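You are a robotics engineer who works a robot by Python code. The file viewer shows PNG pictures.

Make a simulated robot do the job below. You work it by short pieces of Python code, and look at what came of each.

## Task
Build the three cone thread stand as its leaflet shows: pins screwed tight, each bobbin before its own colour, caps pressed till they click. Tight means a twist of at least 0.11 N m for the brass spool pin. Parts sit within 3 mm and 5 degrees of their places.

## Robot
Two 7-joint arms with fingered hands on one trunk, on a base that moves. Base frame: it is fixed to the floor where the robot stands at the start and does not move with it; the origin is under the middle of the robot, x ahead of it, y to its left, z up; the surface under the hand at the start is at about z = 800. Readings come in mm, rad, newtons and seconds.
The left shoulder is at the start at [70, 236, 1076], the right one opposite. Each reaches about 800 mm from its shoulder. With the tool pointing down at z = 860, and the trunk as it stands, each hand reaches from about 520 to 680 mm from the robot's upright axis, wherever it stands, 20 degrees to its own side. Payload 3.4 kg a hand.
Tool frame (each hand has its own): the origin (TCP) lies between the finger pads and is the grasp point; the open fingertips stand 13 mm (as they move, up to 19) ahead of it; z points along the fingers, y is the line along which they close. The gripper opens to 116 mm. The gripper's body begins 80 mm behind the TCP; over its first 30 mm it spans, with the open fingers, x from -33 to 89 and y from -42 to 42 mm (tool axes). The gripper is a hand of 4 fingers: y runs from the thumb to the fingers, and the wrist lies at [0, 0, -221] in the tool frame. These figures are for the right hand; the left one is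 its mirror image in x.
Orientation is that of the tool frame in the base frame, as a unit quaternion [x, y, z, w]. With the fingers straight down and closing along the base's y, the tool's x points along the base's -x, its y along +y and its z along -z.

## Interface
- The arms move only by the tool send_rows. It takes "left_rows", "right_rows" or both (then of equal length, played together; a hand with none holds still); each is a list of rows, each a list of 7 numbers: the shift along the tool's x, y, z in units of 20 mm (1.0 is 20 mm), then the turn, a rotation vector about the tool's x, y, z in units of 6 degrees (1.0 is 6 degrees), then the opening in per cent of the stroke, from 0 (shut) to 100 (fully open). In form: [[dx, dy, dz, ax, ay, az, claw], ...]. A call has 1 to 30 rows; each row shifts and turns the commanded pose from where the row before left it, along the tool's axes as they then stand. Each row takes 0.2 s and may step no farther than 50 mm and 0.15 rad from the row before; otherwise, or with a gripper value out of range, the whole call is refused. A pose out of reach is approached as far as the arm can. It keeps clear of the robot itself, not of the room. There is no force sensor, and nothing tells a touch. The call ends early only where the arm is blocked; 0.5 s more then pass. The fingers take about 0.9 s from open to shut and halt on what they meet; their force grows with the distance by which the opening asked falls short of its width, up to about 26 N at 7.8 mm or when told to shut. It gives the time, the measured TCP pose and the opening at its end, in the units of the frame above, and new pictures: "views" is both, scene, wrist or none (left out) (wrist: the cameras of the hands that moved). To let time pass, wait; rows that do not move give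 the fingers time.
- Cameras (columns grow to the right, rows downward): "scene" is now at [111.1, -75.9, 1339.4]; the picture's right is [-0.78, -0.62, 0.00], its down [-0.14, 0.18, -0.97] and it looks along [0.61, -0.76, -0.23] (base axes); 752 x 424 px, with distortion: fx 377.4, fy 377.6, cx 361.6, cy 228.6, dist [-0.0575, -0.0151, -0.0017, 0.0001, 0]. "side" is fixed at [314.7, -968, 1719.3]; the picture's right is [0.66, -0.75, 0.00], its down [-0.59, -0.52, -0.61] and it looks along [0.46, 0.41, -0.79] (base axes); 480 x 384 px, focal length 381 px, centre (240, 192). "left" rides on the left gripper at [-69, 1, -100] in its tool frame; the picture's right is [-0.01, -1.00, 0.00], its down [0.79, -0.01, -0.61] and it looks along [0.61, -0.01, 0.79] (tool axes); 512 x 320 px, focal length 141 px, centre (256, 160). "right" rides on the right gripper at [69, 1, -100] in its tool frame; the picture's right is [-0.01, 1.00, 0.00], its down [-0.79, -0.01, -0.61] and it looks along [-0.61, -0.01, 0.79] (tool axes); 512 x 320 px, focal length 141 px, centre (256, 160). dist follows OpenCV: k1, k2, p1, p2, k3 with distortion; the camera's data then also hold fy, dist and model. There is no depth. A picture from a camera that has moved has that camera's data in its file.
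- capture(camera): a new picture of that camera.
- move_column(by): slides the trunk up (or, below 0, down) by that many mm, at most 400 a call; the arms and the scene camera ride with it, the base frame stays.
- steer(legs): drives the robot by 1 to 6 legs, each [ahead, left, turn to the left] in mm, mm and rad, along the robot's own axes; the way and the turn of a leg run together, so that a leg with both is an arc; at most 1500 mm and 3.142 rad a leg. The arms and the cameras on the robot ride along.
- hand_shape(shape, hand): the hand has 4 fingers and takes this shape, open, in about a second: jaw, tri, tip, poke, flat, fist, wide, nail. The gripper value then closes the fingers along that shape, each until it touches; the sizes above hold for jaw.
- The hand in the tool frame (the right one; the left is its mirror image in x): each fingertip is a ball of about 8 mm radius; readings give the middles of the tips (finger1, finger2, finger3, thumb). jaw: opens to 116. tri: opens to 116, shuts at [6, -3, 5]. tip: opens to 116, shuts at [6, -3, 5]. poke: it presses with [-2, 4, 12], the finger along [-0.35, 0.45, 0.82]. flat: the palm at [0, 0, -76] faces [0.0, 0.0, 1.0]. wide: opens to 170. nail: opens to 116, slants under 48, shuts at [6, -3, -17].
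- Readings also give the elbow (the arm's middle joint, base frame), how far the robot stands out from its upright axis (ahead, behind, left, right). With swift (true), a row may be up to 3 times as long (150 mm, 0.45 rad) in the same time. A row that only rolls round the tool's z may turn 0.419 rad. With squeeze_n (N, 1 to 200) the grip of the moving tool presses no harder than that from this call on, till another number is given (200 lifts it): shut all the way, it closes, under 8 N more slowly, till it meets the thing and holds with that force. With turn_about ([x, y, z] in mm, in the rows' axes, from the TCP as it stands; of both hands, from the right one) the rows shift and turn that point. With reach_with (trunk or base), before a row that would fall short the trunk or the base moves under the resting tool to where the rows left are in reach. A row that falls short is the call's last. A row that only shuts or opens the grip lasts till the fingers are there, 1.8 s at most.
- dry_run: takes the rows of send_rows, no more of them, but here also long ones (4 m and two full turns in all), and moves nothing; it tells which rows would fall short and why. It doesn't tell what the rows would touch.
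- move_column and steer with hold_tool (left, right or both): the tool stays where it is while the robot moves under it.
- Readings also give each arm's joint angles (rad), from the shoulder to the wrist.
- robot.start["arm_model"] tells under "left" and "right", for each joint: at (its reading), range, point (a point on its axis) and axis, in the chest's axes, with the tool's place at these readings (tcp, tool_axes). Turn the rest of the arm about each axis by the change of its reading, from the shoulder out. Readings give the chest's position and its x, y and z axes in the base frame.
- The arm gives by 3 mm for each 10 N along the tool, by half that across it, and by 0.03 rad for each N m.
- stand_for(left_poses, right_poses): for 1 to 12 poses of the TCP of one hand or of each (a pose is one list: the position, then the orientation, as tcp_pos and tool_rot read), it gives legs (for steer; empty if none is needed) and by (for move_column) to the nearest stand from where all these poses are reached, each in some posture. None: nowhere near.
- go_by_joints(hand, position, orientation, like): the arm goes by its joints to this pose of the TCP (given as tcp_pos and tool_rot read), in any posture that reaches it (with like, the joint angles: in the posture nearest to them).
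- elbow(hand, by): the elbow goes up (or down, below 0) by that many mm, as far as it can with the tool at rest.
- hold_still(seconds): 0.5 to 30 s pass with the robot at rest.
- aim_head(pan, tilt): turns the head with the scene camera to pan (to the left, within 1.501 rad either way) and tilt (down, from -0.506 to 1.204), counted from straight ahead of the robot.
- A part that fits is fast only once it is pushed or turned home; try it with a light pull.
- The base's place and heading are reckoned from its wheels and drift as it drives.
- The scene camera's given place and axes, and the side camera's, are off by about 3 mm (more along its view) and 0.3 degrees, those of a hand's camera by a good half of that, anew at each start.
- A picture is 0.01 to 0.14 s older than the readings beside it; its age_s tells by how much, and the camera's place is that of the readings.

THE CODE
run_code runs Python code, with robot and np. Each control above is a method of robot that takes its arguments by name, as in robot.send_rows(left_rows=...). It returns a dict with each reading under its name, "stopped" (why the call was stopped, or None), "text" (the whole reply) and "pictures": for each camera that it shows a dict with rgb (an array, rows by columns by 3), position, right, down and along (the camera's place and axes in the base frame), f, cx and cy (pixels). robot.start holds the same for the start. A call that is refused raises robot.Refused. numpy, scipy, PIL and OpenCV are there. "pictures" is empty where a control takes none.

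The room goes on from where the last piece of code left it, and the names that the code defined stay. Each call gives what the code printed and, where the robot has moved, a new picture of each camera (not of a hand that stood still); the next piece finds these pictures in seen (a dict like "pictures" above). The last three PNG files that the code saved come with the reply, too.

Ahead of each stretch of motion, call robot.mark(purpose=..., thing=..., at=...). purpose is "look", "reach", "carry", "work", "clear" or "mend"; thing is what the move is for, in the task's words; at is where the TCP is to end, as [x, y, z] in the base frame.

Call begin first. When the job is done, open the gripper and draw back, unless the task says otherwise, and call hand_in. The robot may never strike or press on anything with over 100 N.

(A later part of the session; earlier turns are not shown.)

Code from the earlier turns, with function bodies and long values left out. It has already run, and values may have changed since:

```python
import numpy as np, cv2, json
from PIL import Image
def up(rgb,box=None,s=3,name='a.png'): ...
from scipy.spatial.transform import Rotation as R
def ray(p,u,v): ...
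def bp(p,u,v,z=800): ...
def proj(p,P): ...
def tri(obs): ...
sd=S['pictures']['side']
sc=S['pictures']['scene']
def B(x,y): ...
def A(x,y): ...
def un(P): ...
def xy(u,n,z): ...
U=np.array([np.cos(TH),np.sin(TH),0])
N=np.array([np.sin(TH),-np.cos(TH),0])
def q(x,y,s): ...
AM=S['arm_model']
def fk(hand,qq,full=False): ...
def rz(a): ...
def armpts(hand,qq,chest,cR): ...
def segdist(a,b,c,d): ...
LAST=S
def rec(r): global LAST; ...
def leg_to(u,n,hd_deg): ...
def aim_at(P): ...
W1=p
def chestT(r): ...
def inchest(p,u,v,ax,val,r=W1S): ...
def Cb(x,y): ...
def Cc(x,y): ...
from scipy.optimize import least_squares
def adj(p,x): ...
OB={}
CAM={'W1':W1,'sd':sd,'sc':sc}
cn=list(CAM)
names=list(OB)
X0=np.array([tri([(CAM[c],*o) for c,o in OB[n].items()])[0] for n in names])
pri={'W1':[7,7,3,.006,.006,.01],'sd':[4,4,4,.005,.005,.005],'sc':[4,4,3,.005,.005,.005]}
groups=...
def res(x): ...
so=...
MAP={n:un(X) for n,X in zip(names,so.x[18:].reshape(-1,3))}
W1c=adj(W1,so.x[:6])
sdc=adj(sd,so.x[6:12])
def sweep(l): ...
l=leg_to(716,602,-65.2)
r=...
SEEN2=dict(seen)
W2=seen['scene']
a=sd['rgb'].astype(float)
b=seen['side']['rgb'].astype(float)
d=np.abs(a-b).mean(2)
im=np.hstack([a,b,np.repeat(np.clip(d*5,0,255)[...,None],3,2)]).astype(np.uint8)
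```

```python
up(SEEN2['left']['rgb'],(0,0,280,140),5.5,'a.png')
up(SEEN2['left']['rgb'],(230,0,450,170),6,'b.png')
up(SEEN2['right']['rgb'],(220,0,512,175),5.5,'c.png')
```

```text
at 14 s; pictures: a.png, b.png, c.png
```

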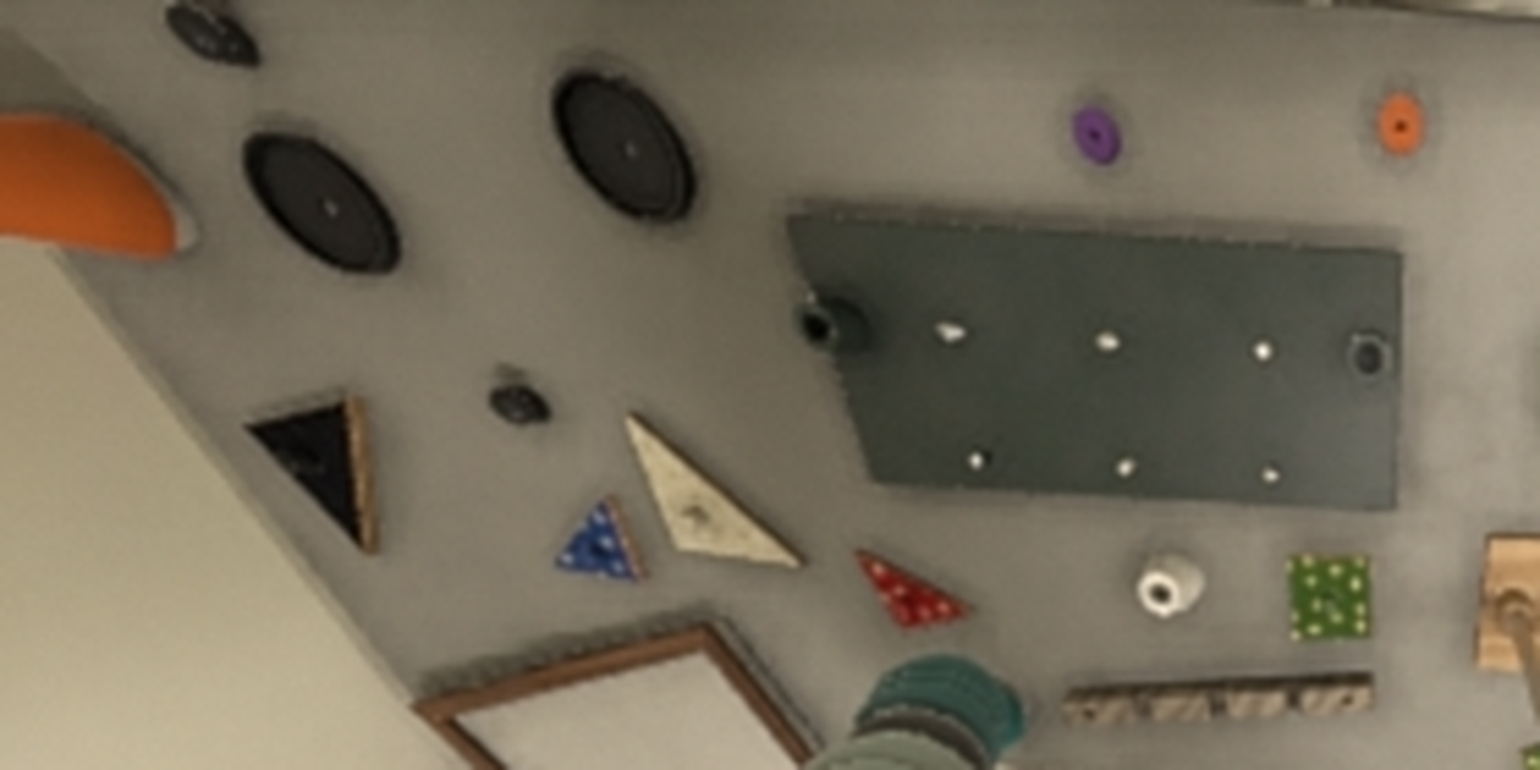

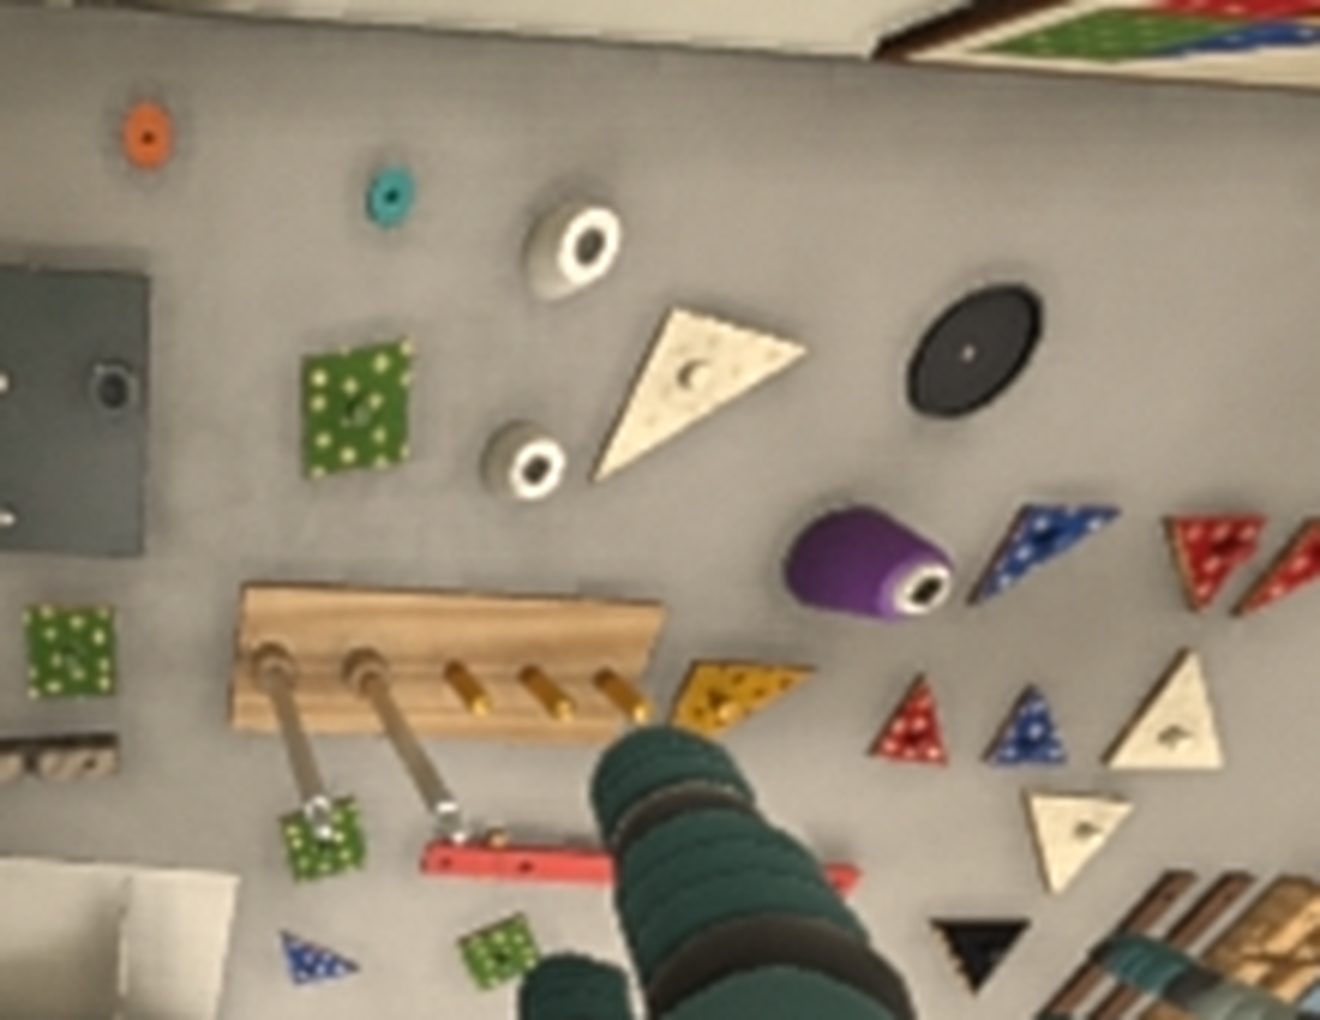

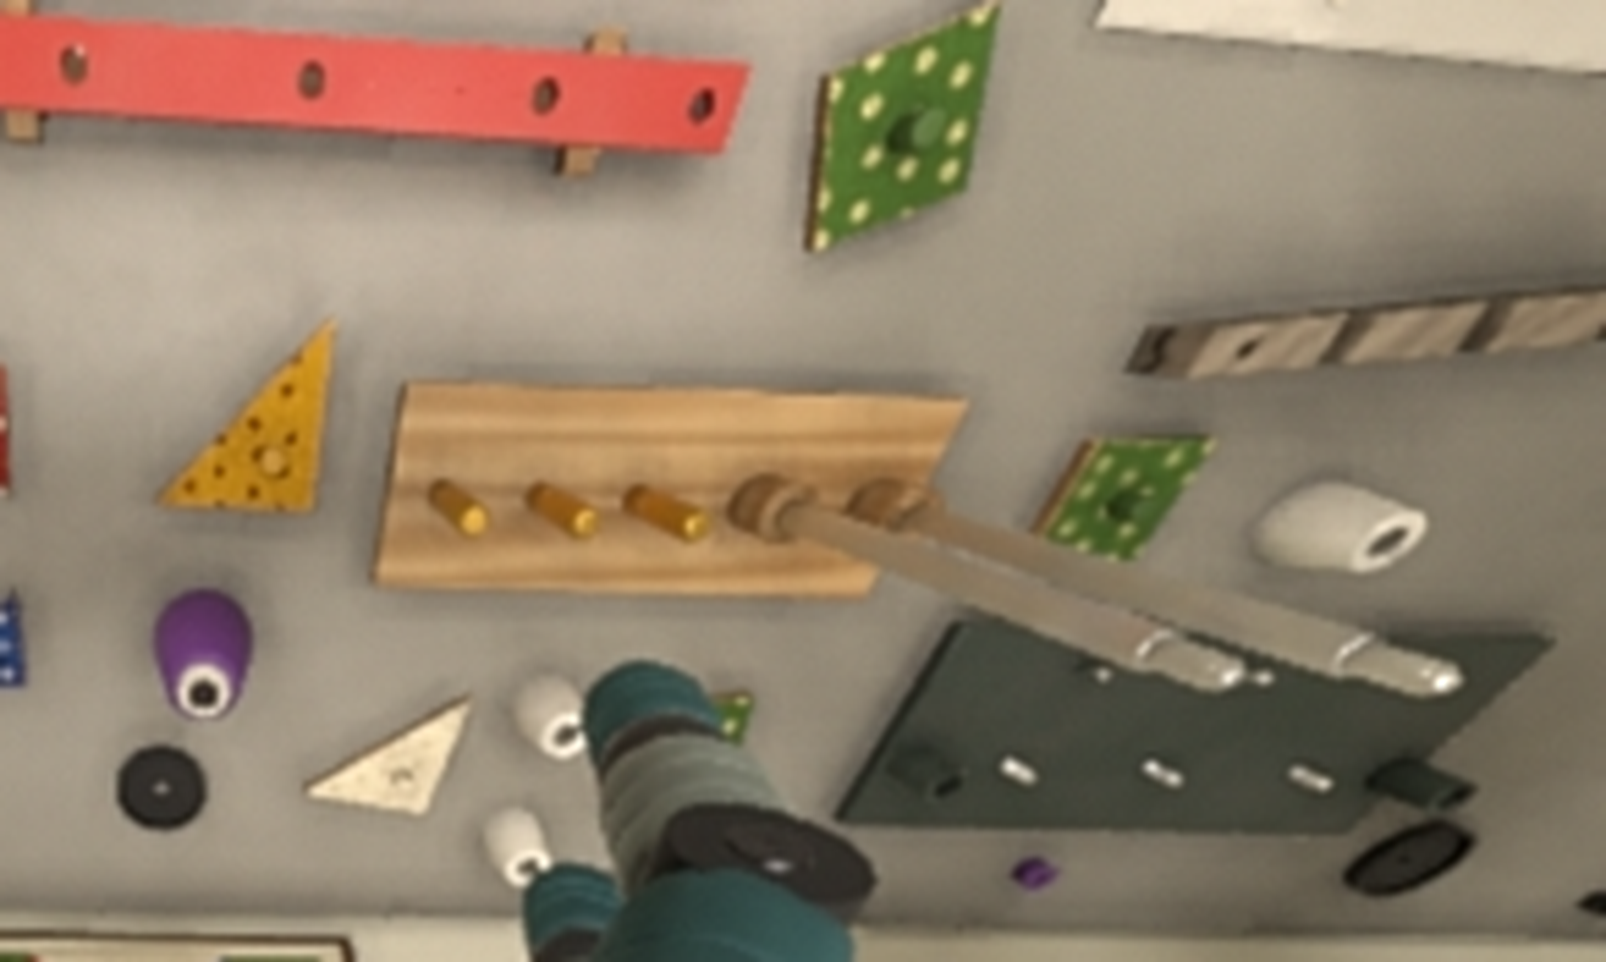

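```python
def mk(x0,y0,s): return lambda x,y:(x0+x/s,y0+y/s)
for n in OB:
    for c in OB[n]: OB[n][c]=(OB[n][c][0]+.5,OB[n][c][1]+.5)
Db=mk(60,130,4);Dc=mk(400,160,4);La=mk(0,0,5.5);Lb=mk(230,0,6);Ra=mk(220,0,5.5)
def add(c,f,**k):
    for n,v in k.items(): OB.setdefault(n,{})[c]=f(*v)
for n in('disc1','disc2','disc3','rack4'): OB.pop(n)
add('W2',Db,h1=(338,209),h2=(668,194),cap1=(343,346),cap2=(378,103),orange=(82,86),bp=(1137,208),bo=(1443,222),sockC=(783,273),sockA=(1412,343),studA=(1280,345),studB=(1093,326),studC=(910,305),pegA=(1265,462),pegB=(1069,442),pegC=(879,418),w1=(1071,582),teal=(612,734),leafL=(102,832),pFA=(1429,538),pBA=(1445,303),pBC=(792,234),pFC=(719,456))
add('W2',Dc,bt=(317,151),w3=(521,163),w2=(550,331),h3=(961,310),purple=(1082,409),pin1=(598,544),pin2=(719,556),pin3=(838,569),rod1=(432,304),rod2=(627,326),bar1=(646,938),bar2=(800,955),bar3=(1017,976),bar4=(1214,989),bar5=(1332,991),rk1=(210,464),rk2=(800,527),rk3=(836,722))
add('L2',La,h1=(331,206),h2=(630,149),bp=(1095,134),bo=(1401,125),sockC=(815,325),sockA=(1369,355),studA=(1262,351),studB=(1104,342),studC=(943,332),pegA=(1269,474),pegB=(1124,467),pegC=(975,460),w1=(1159,593),pBA=(1402,255),pFA=(1394,509),pBC=(786,214),pFC=(871,480))
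add('L2',Lb,bt=(392,196),w3=(590,246),w2=(536,469),h3=(968,353),purple=(927,590),pin1=(480,706),pin2=(563,711),pin3=(641,714),rk1=(246,586),rk2=(666,604),rod2=(459,830),rod1=(324,826))
add('R2',Ra,bar1=(703,104),bar2=(546,95),bar3=(312,80),bar4=(74,64),pin1=(695,524),pin2=(586,521),pin3=(474,518),rod1=(1443,679),rod2=(1226,675),purple=(204,693),h3=(161,788),w2=(568,737),w1=(1390,539),studA=(1029,776),studB=(1175,778),studC=(1326,782),sockA=(944,783),sockC=(1456,797),bp=(1038,876),rk2=(375,582),rk3=(408,385),pFC=(1556,640),pBA=(846,820))
add('sd',mk(150,20,3.5),h3=(629,1074),w1=(545,407),teal=(475,250),bar2=(259,770),bar4=(175,979))
add('W1',mk(480,130,5),h3=(1013,538),bar2=(560,997),bar4=(1060,1241))
add('W1',mk(230,35,5.5),h1=(324,272),h2=(650,346))
CAM={'W1':W1,'sd':sd,'sc':sc,'W2':W2,'L2':SEEN2['left'],'R2':SEEN2['right']};cn=list(CAM);names=list(OB);K=6*len(cn)
X0=np.array([tri([(CAM[c],*o) for c,o in OB[n].items()])[0] for n in names])
pri={'W1':[15,15,4,.006,.006,.02],'sd':[30,30,4,.005,.005,.03],'sc':[30,30,4,.005,.005,.03],'W2':[3,3,4,.005,.005,.005],'L2':[2,2,2.5,.004,.004,.004],'R2':[2,2,2.5,.004,.004,.004]}
groups=[['h1','h2','h3'],['cap1','cap2'],['orange','purple','teal'],['bp','bo','bt'],['w1','w2','w3'],['pin1','pin2','pin3'],['rod1','rod2'],['bar1','bar2','bar3','bar4','bar5'],['sockA','sockC'],['studA','studB','studC'],['pegA','pegB','pegC'],['pFA','pFC','pBA','pBC'],['rk1','rk2','rk3'],['tcorner','plateFA']]
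def res(x):
    cs={c:adj(CAM[c],x[6*i:6*i+6]) for i,c in enumerate(cn)};X=x[K:].reshape(-1,3);r=[]
    for i,c in enumerate(cn): r+=list(x[6*i:6*i+6]/pri[c])
    for j,n in enumerate(names):
        for c,o in OB[n].items(): r+=list((proj(cs[c],X[j])-o)/.4)
    for g in groups:
        z=X[[names.index(n) for n in g],2];r+=list((z-z.mean())/.3)
    return np.array(r)
so=least_squares(res,np.r_[np.zeros(K),X0.ravel()],loss='soft_l1',x_scale=np.r_[np.tile([1,1,1,.001,.001,.001],len(cn)),np.ones(X0.size)],max_nfev=40)
for i,c in enumerate(cn): print(c,so.x[6*i:6*i+3],np.degrees(so.x[6*i+3:6*i+6]).round(2).tolist())
MAP={n:un(X) for n,X in zip(names,so.x[K:].reshape(-1,3))}
for n in names: print(n,MAP[n])
print(np.sqrt(np.mean(so.fun**2)))
CC={c:adj(CAM[c],so.x[6*i:6*i+6]) for i,c in enumerate(cn)}
zt=MAP['tcorner'][2]
print('edge',[un(bp(CC['W1'],*px,zt)) for px in [(330,355),(440,420)]],[un(bp(CC['sd'],*px,zt)) for px in [B(0,668),B(330,60)]])
print('wall',[un(bp(CC['W2'],*px,zt)) for px in [Db(270,62),Db(700,103),Db(1500,178),Dc(1400,205)]])
```

```text
W1 [ 4.  -1.4 -2.3] [-0.03, -0.06, 0.72]
sd [ 2.8 -2.1  2.1] [-0.07, 0.33, -0.15]
sc [ 4.8 -1.9  0.3] [-0.26, 0.34, 0.42]
W2 [ 5.3 -0.7 -3.1] [-0.16, -0.03, 0.47]
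L2 [-0.4  0.9 -1.3] [-0.06, 0.02, 0.06]
R2 [-0.9 -0.5  3.6] [0.18, 0.04, -0.38]
cap1 [1191.3 1045.1  815.8]
cap2 [1239.6 1196.4  815.8]
orange [1343.2 1136.1  883.1]
bp [ 821.  1182.1  809.6]
bo [ 665.9 1193.3  809.7]
bt [ 548.6 1177.8  809.6]
w2 [ 454.  1071.9  836.8]
w3 [ 458.4 1163.   836.9]
purple [ 251.2 1033.   883.1]
pin1 [460.8 956.2 871.1]
pin2 [413.  956.2 871.3]
pin3 [365.1 956.1 871.2]
rod1 [ 578.5  956.7 1030.7]
rod2 [ 519.9  956.9 1030.5]
bar1 [433.7 820.5 819. ]
bar3 [285.5 817.9 819.1]
bar5 [137.  814.6 819. ]
sockC [ 976.  1096.7  842.3]
sockA [ 678.8 1096.8  842. ]
studA [ 739.1 1096.3  828.5]
studB [ 827.3 1096.   828.5]
studC [ 915.8 1095.9  828.5]
pegA [ 739.6 1033.4  828.7]
pegB [ 827.6 1032.6  828.7]
pegC [ 915.7 1033.1  828.7]
leafL [1001.9  765.6 1063.4]
dresser [957.8 534.2 940.8]
tcorner [1400.7 1229.9  802.5]
plateFA [ 662.2 1015.6  802.6]
h1 [1242.5 1134.9  801. ]
h2 [1067.8 1165.9  801. ]
w1 [813.6 961.5 836.9]
teal [964.  858.3 883.1]
pFA [ 663.1 1014.3  811.3]
pBA [ 663.  1141.6  811.3]
pBC [ 991.3 1142.5  811.2]
pFC [ 990.9 1014.7  811.2]
h3 [ 228.1 1132.   800.9]
bar2 [373.5 819.6 819. ]
bar4 [197.5 815.9 819. ]
rk1 [600.3 999.7 812.1]
rk2 [ 340.6 1000.8  812.1]
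rk3 [340.4 913.8 812.2]
0.6163632049408876
edge [array([738.6, 569.3, 802.5]), array([541.7, 568.9, 802.5])] [array([416.5, 576.2, 802.5]), array([1390.1,  582.4,  802.5])]
wall [array([1329.2, 1229.5,  802.5]), array([1069.9, 1228.4,  802.5]), array([ 637. , 1231.7,  802.5]), array([ -62.5, 1232.6,  802.5])]
at 14 s; pictures: none, as the robot has not moved
```

```python
from scipy.spatial.transform import Slerp
def dirv(az): a=np.radians(az);return np.cos(a)*N+np.sin(a)*U
def Rot(hand,az,tilt=0,taz=None):
    x=dirv(az)*(1 if hand=='right' else -1);z=np.array([0,0,-1.]);M=np.stack([x,np.cross(z,x),z],1)
    if tilt:
        t=dirv(az+180 if taz is None else taz);M=R.from_rotvec(np.cross(z,t)*np.radians(tilt)).as_matrix()@M
    return M
def meas(h,r=None):
    r=r or LAST;return np.array(r[h+'_tcp_pos'],float),R.from_quat(r[h+'_tool_rot']).as_matrix()
CMD={h:meas(h) for h in('left','right')};CLAW={'left':100,'right':100}
def rvec(A_,B_): return R.from_matrix(A_.T@B_).as_rotvec()
def plan(h,wps,vmax=42,wmax=.135,blend=40,vend=None,start=None):
    """wps: (P,Rot,claw); rounded corners, eased ends"""
    s0=start or (CMD[h][0],CMD[h][1],CLAW[h]);W=[s0]
    for w in wps: W.append((np.array(w[0],float),W[-1][1] if w[1] is None else w[1],W[-1][2] if len(w)<3 or w[2] is None else w[2]))
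    cost=[max(np.linalg.norm(b[0]-a[0])/vmax,np.linalg.norm(rvec(a[1],b[1]))/wmax,1e-3) for a,b in zip(W,W[1:])]
    T=np.r_[0,np.cumsum(cost)];ts=np.linspace(0,T[-1],800)
    P=np.stack([np.interp(ts,T,[w[0][k] for w in W]) for k in range(3)],1)
    for i in range(1,len(W)-1):
        la,lb=np.linalg.norm(W[i][0]-W[i-1][0]),np.linalg.norm(W[i+1][0]-W[i][0])
        if min(la,lb)<1e-3: continue
        ta=T[i]-cost[i-1]*min(.5,blend/la);tb=T[i]+cost[i]*min(.5,blend/lb)
        pa,pb=[np.array([np.interp(t,T,[w[0][k] for w in W]) for k in range(3)]) for t in(ta,tb)]
        m=(ts>ta)&(ts<tb);s=np.interp(ts[m],[ta,T[i],tb],[0,.5,1])[:,None];P[m]=(1-s)**2*pa+2*s*(1-s)*W[i][0]+s*s*pb
    sl=Slerp(T,R.from_matrix([w[1] for w in W]))
    tot=T[-1];n=1
    while True:
        v=np.array([min(1,.4*(i+1),.3*(n-i)) for i in range(n)])
        if v.sum()>=tot-1e-6:break
        n+=1
    tt=np.minimum(np.cumsum(v)/v.sum()*tot,tot)
    return [(np.array([np.interp(t,ts,P[:,k]) for k in range(3)]),sl(t).as_matrix(),float(np.interp(t,T,[w[2] for w in W]))) for t in tt]
def torows(h,poses,start=None):
    p,M=start or CMD[h];rows=[]
    for P,Q,c in poses:
        rows.append([float(x) for x in np.r_[M.T@(P-p)/20,np.degrees(rvec(M,Q))/6,np.clip(c,0,100)]]);p,M=P,Q
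    return rows
def status(h):
    P,M=meas(h);print(h,'tcp',un(P),'err',un(P-CMD[h][0]),'rot err deg',np.degrees(rvec(CMD[h][1],M)).round(2).tolist(),'w',LAST[h+'_grip_width'],'elbow',un(LAST[h+'_elbow']),'q',np.round(LAST[h+'_joint angles'],2).tolist(),'chest z',LAST['chest position'][2])
def run(left=None,right=None,quiet=False,**kw):
    PS={h:list(v) for h,v in(('left',left),('right',right)) if v};n=max(len(v) for v in PS.values())
    for h in PS: PS[h]+=[PS[h][-1]]*(n-len(PS[h]))
    for i in range(0,n,30):
        a={h+'_rows':torows(h,PS[h][i:i+30]) for h in PS}
        r=rec(robot.send_rows(**a,**kw))
        for h in PS: CMD[h]=PS[h][i:i+30][-1][:2];CLAW[h]=PS[h][i:i+30][-1][2]
        if r.get('stopped'):
            for h in PS: status(h);CMD[h]=meas(h)
            return r
    if not quiet:
        for h in PS: status(h)
    return r
def dry(h,poses):
    k=max(1,int(np.ceil(len(poses)/30)));ps=poses[::-1][::k][::-1]
    return robot.dry_run(**{h+'_rows':torows(h,ps)})['text']
def mark(purpose,thing,P): robot.mark(purpose=purpose,thing=thing,at=[float(x) for x in P])
def ik(h,P,M,q0,c,cR,ez=None):
    lo,hi=np.array(AM[h]['range']).T;Pc=cR.T@(P-c);Mc=cR.T@M;q0=np.clip(q0,lo+1e-3,hi-1e-3)
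    def f(x):
        p,T,pts,_=fk(h,x,True);r=np.r_[p-Pc,200*R.from_matrix(T.T@Mc).as_rotvec(),.5*(x-q0)]
        return r if ez is None else np.r_[r,.02*((cR@pts[3]+c)[2]-ez)]
    s=least_squares(f,q0,bounds=(lo,hi),max_nfev=60);return s.x,np.linalg.norm(s.fun[:6])
def posture(h,P,M,c=None,cR=None,q0=None):
    if c is None: c,cR=chestT(LAST)
    q0=np.array(LAST[h+'_joint angles']) if q0 is None else q0
    for ez in(None,c[2]+200,c[2]-400):
        x,e=ik(h,P,M,q0,c,cR,ez);print('  ',h,ez and round(ez),'err',round(e,1),'q',x.round(2).tolist(),'elbow',un(armpts(h,x,c,cR)[1]))
print(un(CMD['left'][0]),un(CMD['right'][0]))
for h,t,M in [('right',(228,1132,814),Rot('right',200)),('right',(739,1096,826),Rot('right',200)),('left',(1068,1166,814),Rot('left',150)),('left',(827,1096,826),Rot('left',150)),('left',(1242,1135,814),Rot('left',150))]:
    print(h,t);q0=np.array(LAST[h+'_joint angles'])
    if h=='left':q0[6]=1.5
    posture(h,xy(*t),M,q0=q0)
    print(dry(h,plan(h,[(xy(t[0],t[1]-30,1000),Rot(h,150 if h=='left' else 200)),(xy(*t),M)])))
```

```text
[ 653.  1060.7 1255. ] [ 247.6  953.6 1124.1]
right (228, 1132, 814)
   right None err 49.1 q [-1.15, 2.45, 0.0, 1.28, 2.7, -0.54, -2.17] elbow [ 311.9  878.7 1285.1]
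   right 1426 err 49.1 q [-1.15, 2.45, -0.0, 1.28, 2.7, -0.54, -2.17] elbow [ 311.9  878.7 1285.2]
   right 826 err 49.1 q [-1.15, 2.45, 0.0, 1.28, 2.69, -0.54, -2.17] elbow [ 311.7  878.5 1285.1]
right hand would fall short: row 9, 10, 11, 12 (row 9: joint 1, 2, 5 at its end (1 is at the shoulder); short by 7.0 mm and 0.0 rad; another posture of the arm reaches the last pose; with reach_with the robot looks for a place from which the rows are in reach)
right fingertips at the last pose, as now bent (base frame): [[715.0, -870.0, 810.0], [741.0, -897.0, 810.0], [648.0, -990.0, 811.0], [621.0, -963.0, 811.0]]
right (739, 1096, 826)
   right None err 157.7 q [-1.15, 2.57, 0.72, 1.96, 1.62, -0.51, -0.63] elbow [ 353.8  900.5 1303.4]
   right 1426 err 157.7 q [-1.15, 2.57, 0.72, 1.96, 1.62, -0.51, -0.63] elbow [ 353.8  900.5 1303.4]
   right 826 err 157.7 q [-1.15, 2.57, 0.72, 1.96, 1.62, -0.51, -0.63] elbow [ 353.8  900.5 1303.4]
right hand would fall short: row 9, 10, 11, 12, 13, 14, 15, 16, 17, 18, 19 (row 9: the arm would meet the other arm; short by 22.0 mm and 0.017 rad; another posture of the arm reaches the last pose; with reach_with the robot looks for a place from which the rows are in reach)
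right fingertips at the last pose, as now bent (base frame): [[1164.0, -622.0, 822.0], [1190.0, -649.0, 822.0], [1097.0, -742.0, 822.0], [1070.0, -715.0, 822.0]]
left (1068, 1166, 814)
   left None err 0.0 q [1.22, 0.54, -1.57, 0.69, -1.63, 1.23, 1.17] elbow [1074.7  879.6 1139.7]
   left 1426 err 0.2 q [1.53, 0.39, -2.57, 0.7, -0.7, 0.96, 1.05] elbow [1049.3  904.2 1191.1]
   left 826 err 0.4 q [0.86, 0.27, -0.21, 0.7, -2.81, 1.54, 0.94] elbow [1024.7  866.2 1072.9]
every row is in reach
left fingertips at the last pose, as now bent (base frame): [[1397.0, -583.0, 810.0], [1394.0, -621.0, 810.0], [1525.0, -633.0, 810.0], [1528.0, -596.0, 810.0]]
left (827, 1096, 826)
   left None err 0.0 q [1.26, 0.39, -1.68, 1.29, -1.79, 1.27, 1.96] elbow [1037.6  897.  1142. ]
   left 1426 err 0.1 q [1.77, 0.08, -2.57, 1.29, -0.92, 0.76, 1.83] elbow [ 966.   922.9 1256.5]
   left 826 err 0.1 q [0.57, 0.02, -0.49, 1.29, -2.86, 1.79, 1.49] elbow [ 948.2  819.  1008.6]
every row is in reach
left fingertips at the last pose, as now bent (base frame): [[1149.0, -621.0, 820.0], [1145.0, -658.0, 820.0], [1277.0, -671.0, 821.0], [1280.0, -633.0, 821.0]]
left (1242, 1135, 814)
   left None err 12.0 q [1.19, 0.58, -1.5, 0.2, -1.49, 1.19, 0.61] elbow [1084.2  873.  1136.6]
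   left 1426 err 12.0 q [1.19, 0.58, -1.54, 0.2, -1.46, 1.19, 0.61] elbow [1084.5  872.9 1136.7]
   left 826 err 12.0 q [1.19, 0.58, -1.48, 0.2, -1.52, 1.19, 0.61] elbow [1084.1  873.1 1136.6]
left hand would fall short: row 24, 25, 26 (row 24: the arm is stretched; short by 5.0 mm and 0.0 rad; the last pose is in reach with the trunk moved by -100.0 mm; with reach_with the robot looks for a place from which the rows are in reach)
left fingertips at the last pose, as now bent (base frame): [[1542.0, -483.0, 810.0], [1539.0, -520.0, 810.0], [1670.0, -533.0, 810.0], [1674.0, -495.0, 810.0]]
at 14 s; pictures: scene, side
```

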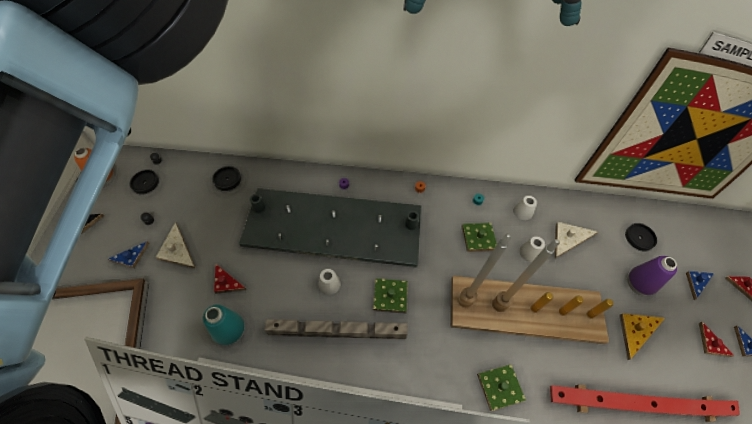

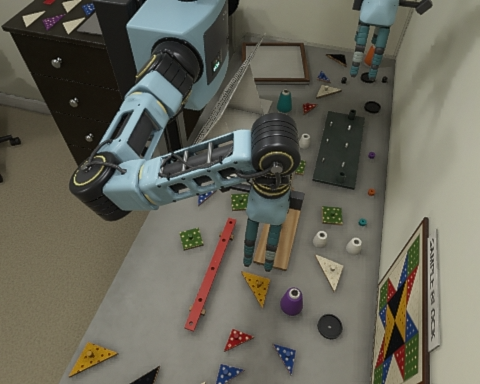

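```python
c,cR=chestT(LAST)
for q0 in ([1.2,.5,-1.5,.8,1.5,-1.2,-1.5],[1.2,.5,1.5,.8,1.5,-1.2,-1.5],[1.2,.5,-1.5,.8,-1.5,1.2,1.5]):
    print(q0)
    for t in [(228,1132,814),(739,1096,826)]: posture('right',xy(*t),Rot('right',200),q0=np.array(q0))
qa=np.array(LAST['right_joint angles'])
for t in [(230,1060,960),(230,1080,930)]:
    qb,e=ik('right',xy(*t),Rot('right',200),np.array([1.,.7,-1.2,1.1,1.6,-1.4,-1.5]),c,cR);print(t,qb.round(2).tolist(),e)
    for s in np.linspace(0,1,9):
        a=armpts('right',qa+(qb-qa)*s,c,cR);print('   ',un(a[1]),un(a[2]),un(a[3]))
```

```text
[1.2, 0.5, -1.5, 0.8, 1.5, -1.2, -1.5]
   right None err 0.0 q [1.13, 0.87, -1.47, 0.72, 1.57, -1.2, -2.05] elbow [ 293.8  855.1 1144.4]
   right 1426 err 0.2 q [1.54, 0.74, -2.57, 0.72, 2.44, -0.95, -2.18] elbow [ 313.4  885.8 1194. ]
   right 826 err 0.2 q [0.76, 0.43, 0.27, 0.72, 0.11, -1.56, -2.37] elbow [ 364.2  860.7 1066. ]
   right None err 0.0 q [1.22, 0.06, -1.63, 1.02, 1.31, -1.32, -0.88] elbow [ 500.8  924.5 1129.4]
   right 1426 err 0.1 q [1.69, -0.22, -2.57, 1.02, 2.38, -0.85, -1.03] elbow [ 563.   929.4 1232.5]
   right 826 err 0.1 q [0.65, -0.27, -0.49, 1.02, 0.1, -1.71, -1.33] elbow [ 570.7  842.1 1034. ]
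[1.2, 0.5, 1.5, 0.8, 1.5, -1.2, -1.5]
   right None err 0.0 q [0.74, 0.52, 0.04, 0.72, 0.35, -1.54, -2.29] elbow [ 347.4  853.8 1070.9]
   right 1426 err 0.3 q [1.23, 0.87, -1.7, 0.72, 1.72, -1.15, -2.06] elbow [ 293.8  859.6 1155.7]
   right 826 err 0.2 q [0.77, 0.4, 0.35, 0.72, 0.02, -1.57, -2.41] elbow [ 370.4  863.9 1065.6]
   right None err 0.0 q [0.72, -0.17, -0.67, 1.02, 0.31, -1.69, -1.22] elbow [ 550.1  857.  1039.4]
   right 1426 err 0.1 q [1.69, -0.22, -2.57, 1.02, 2.38, -0.85, -1.03] elbow [ 563.   929.4 1232.5]
   right 826 err 0.1 q [0.63, -0.31, -0.41, 1.02, 0.01, -1.71, -1.37] elbow [ 579.5  836.5 1033.5]
[1.2, 0.5, -1.5, 0.8, -1.5, 1.2, 1.5]
   right None err 0.0 q [1.16, 0.87, -1.53, 0.72, -1.53, 1.19, 1.09] elbow [ 293.7  856.3 1147.3]
   right 1426 err 0.2 q [1.54, 0.74, -2.57, 0.72, -0.7, 0.95, 0.96] elbow [ 313.4  885.9 1193.9]
   right 826 err 0.2 q [0.74, 0.5, 0.11, 0.72, -2.86, 1.55, 0.83] elbow [ 352.3  855.4 1068.7]
   right None err 0.0 q [1.25, 0.05, -1.68, 1.02, -1.79, 1.3, 2.27] elbow [ 501.4  926.6 1135.3]
   right 1426 err 0.1 q [1.69, -0.22, -2.57, 1.02, -0.76, 0.85, 2.12] elbow [ 563.   929.4 1232.4]
   right 826 err 0.1 q [0.7, -0.19, -0.64, 1.02, -2.86, 1.69, 1.9] elbow [ 552.8  854.7 1038.2]
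(230, 1060, 960) [1.08, 1.36, -1.13, 1.47, 1.48, -1.53, -1.79] 0.0013502792001778613
    [ 203.6  680.4 1214.5] [ 250.6  950.8 1347.2] [ 250.4  950.6 1125.7]
    [ 204.4  685.6 1205.5] [ 237.8  965.1 1322.5] [ 248.6  965.  1101.4]
    [ 205.7  692.9 1197.5] [ 229.4  980.  1297.1] [ 248.8  980.  1076.6]
    [ 207.5  702.1 1191. ] [ 225.3  995.4 1272.1] [ 250.5  995.1 1052.1]
    [ 209.6  712.7 1186.8] [ 224.8 1010.8 1248.3] [ 252.6 1010.1 1028.7]
    [ 212.   724.1 1185.2] [ 226.8 1025.6 1226.9] [ 253.5 1024.6 1007.1]
    [ 214.5  735.6 1186.5] [ 229.6 1039.2 1208.3] [ 251.2 1038.   987.9]
    [ 216.9  746.5 1190.7] [ 231.3 1050.9 1193. ] [ 244. 1050.  972.]
    [ 219.1  755.9 1197.9] [ 229.9 1060.  1181.4] [ 230. 1060.  960.]
(230, 1080, 930) [1.07, 1.27, -1.16, 1.35, 1.44, -1.47, -1.82] 0.001067047617704635
    [ 203.6  680.4 1214.5] [ 250.6  950.8 1347.2] [ 250.4  950.6 1125.7]
    [ 204.6  683.9 1202.6] [ 230.3  964.8 1318.1] [ 244.2  965.  1097.1]
    [ 206.3  690.8 1191. ] [ 216.4  980.  1286.7] [ 241.9  980.5 1066.8]
    [ 208.8  701.1 1180.9] [ 209.5  996.7 1255. ] [ 243.2  997.  1036.2]
    [ 212.2  714.3 1173.3] [ 209.  1014.7 1224.9] [ 246.8 1014.3 1006.7]
    [ 216.1  729.6 1169.4] [ 213.6 1033.  1198.3] [ 250.4 1031.6  980. ]
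    [ 220.4  746.  1169.7] [ 220.6 1050.7 1176.6] [ 251.1 1048.7  957.3]
    [ 224.9  762.2 1174.7] [ 227.1 1066.7 1160.7] [ 245.3 1064.9  940. ]
    [ 229.1  777.  1184.4] [ 229.9 1080.  1151.4] [ 230. 1080.  930.]
at 14 s; pictures: none, as the robot has not moved
```

```python
P=xy(228,1095,925);M=Rot('right',200)
qb,e=ik('right',P,M,np.array([1.,.7,-1.2,1.1,1.6,-1.4,-1.5]),c,cR)
mark('reach','disc (right)',P)
r=rec(robot.go_by_joints(hand='right',position=P.tolist(),orientation=R.from_matrix(M).as_quat().tolist(),like=qb.tolist()))
CMD['right']=(P,M);status('right')
P=xy(1060,1135,915)
mark('reach','disc (near left)',P)
r=run(left=plan('left',[(xy(900,1080,1090),Rot('left',85),85),(P,Rot('left',155),68)],blend=120))
```

```text
right tcp [ 227.8 1095.4  925.1] err [-0.2  0.4  0.1] rot err deg [-0.15, -0.06, 0.19] w 115.9 elbow [ 234.   789.3 1178.7] q [1.07, 1.21, -1.13, 1.28, 1.42, -1.49, -1.84] chest z 1224.3
left tcp [1062.7 1133.2  915. ] err [ 2.7 -1.8  0. ] rot err deg [0.08, -0.24, 0.04] w 80.6 elbow [1136.9  847.2 1221.5] q [1.6, 0.82, -1.91, 1.24, -1.44, 1.28, 1.49] chest z 1227.6
at 24 s; pictures: scene, right, left, side
```

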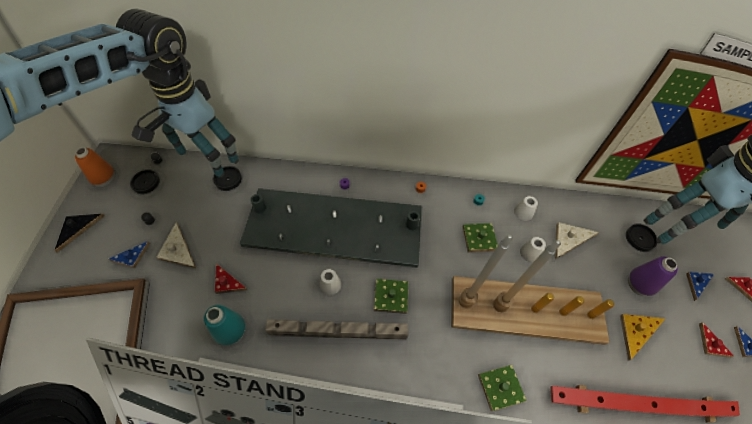

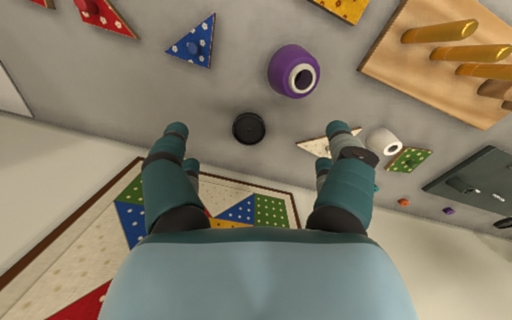

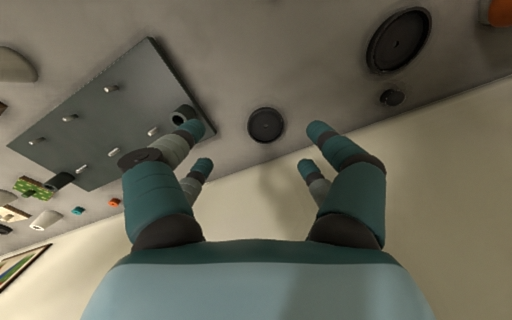

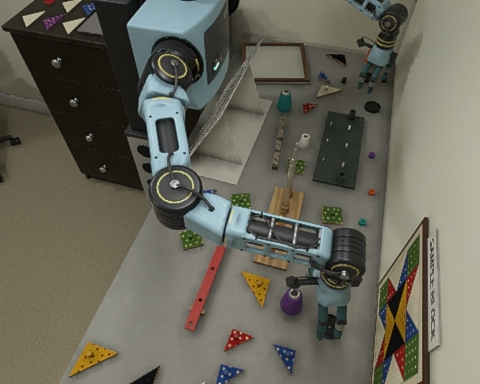

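```python
VIEWS={}
def keep(tag,cams=('left','right','scene','side')):
    for k in cams:
        if k in seen: VIEWS[tag+'_'+k[:2]]=dict(seen[k],state=LAST)
keep('a')
def circ(C,r,n=60,a0=0,a1=360,ax=None):
    a=np.radians(np.linspace(a0,a1,n));e1,e2=(N,U) if ax is None else ax
    return np.array(C)+r*(np.cos(a)[:,None]*e1+np.sin(a)[:,None]*e2)
def crop(p,cen,half,s=8,curves=(),pts=(),gam=1.,grid=False):
    if len(cen)==3: cen=proj(p,cen)
    hw,hh=(half,half) if np.isscalar(half) else half
    x0,y0=int(round(cen[0]-hw)),int(round(cen[1]-hh))
    im=Image.fromarray(np.asarray(p['rgb']).astype(np.uint8)).crop((x0,y0,x0+2*hw,y0+2*hh)).resize((int(2*hw*s),int(2*hh*s)),Image.BICUBIC)
    im=np.ascontiguousarray((255*(np.array(im)/255.)**gam).astype(np.uint8))
    cols=[(255,0,0),(0,255,0),(0,200,255),(255,255,0),(255,0,255),(255,140,0)]
    for i,cv in enumerate(curves):
        qq=(np.atleast_2d(proj(p,cv))-[x0,y0])*s-.5
        cv2.polylines(im,[(qq*16).astype(np.int32)],False,cols[i%6],1,cv2.LINE_AA,4)
    for i,P in enumerate(pts):
        qq=((proj(p,P) if len(P)==3 else np.array(P))-[x0,y0])*s-.5;cv2.drawMarker(im,(int(round(qq[0])),int(round(qq[1]))),cols[i%6],cv2.MARKER_CROSS,9,1)
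    cv2.putText(im,f'{x0},{y0} x{s}',(3,12),cv2.FONT_HERSHEY_SIMPLEX,.4,(255,255,0),1)
    return im
def show(ims,name='a.png',cols=None):
    cols=cols or len(ims);rows=[ims[i:i+cols] for i in range(0,len(ims),cols)]
    H=[max(i.shape[0] for i in r) for r in rows];Wd=max(sum(i.shape[1]+4 for i in r) for r in rows)
    o=np.zeros((sum(H)+4*len(H),Wd,3),np.uint8);y=0
    for r,h in zip(rows,H):
        x=0
        for i in r:o[y:y+i.shape[0],x:x+i.shape[1]]=i;x+=i.shape[1]+4
        y+=h+4
    Image.fromarray(o).save(name)
def avg(cam,n=4):
    ps=[robot.capture(camera=cam)['pictures'][cam] for i in range(n)]
    o=dict(ps[-1]);o['rgb']=np.mean([p['rgb'].astype(float) for p in ps],0);o['state']=LAST;return o
VIEWS['a_le']=avg('left');VIEWS['a_ri']=avg('right');VIEWS['a_sc']=avg('scene')
m=lambda n:xy(*MAP[n])
show([crop(VIEWS['a_le'],m('h2'),28,10,pts=[m('h2')],gam=.55),crop(VIEWS['a_le'],m('h1'),40,7,pts=[m('h1')],gam=.55),crop(VIEWS['a_ri'],m('h3'),28,10,pts=[m('h3')],gam=.55)])
show([crop(VIEWS['a_le'],(110,115),(110,85),7,pts=[m(k) for k in('studA','studB','studC','pegA','pegB','pegC','sockC','sockA')],gam=.7)],'b.png')
print(LAST['left_fingertips'])
```

```text
[[-19.2, 47.9, 4.9], [18.8, 47.6, 5.0], [19.2, -48.4, 4.0], [-19.4, -47.8, 4.9]]
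at 24 s; pictures: a.png, b.png
```

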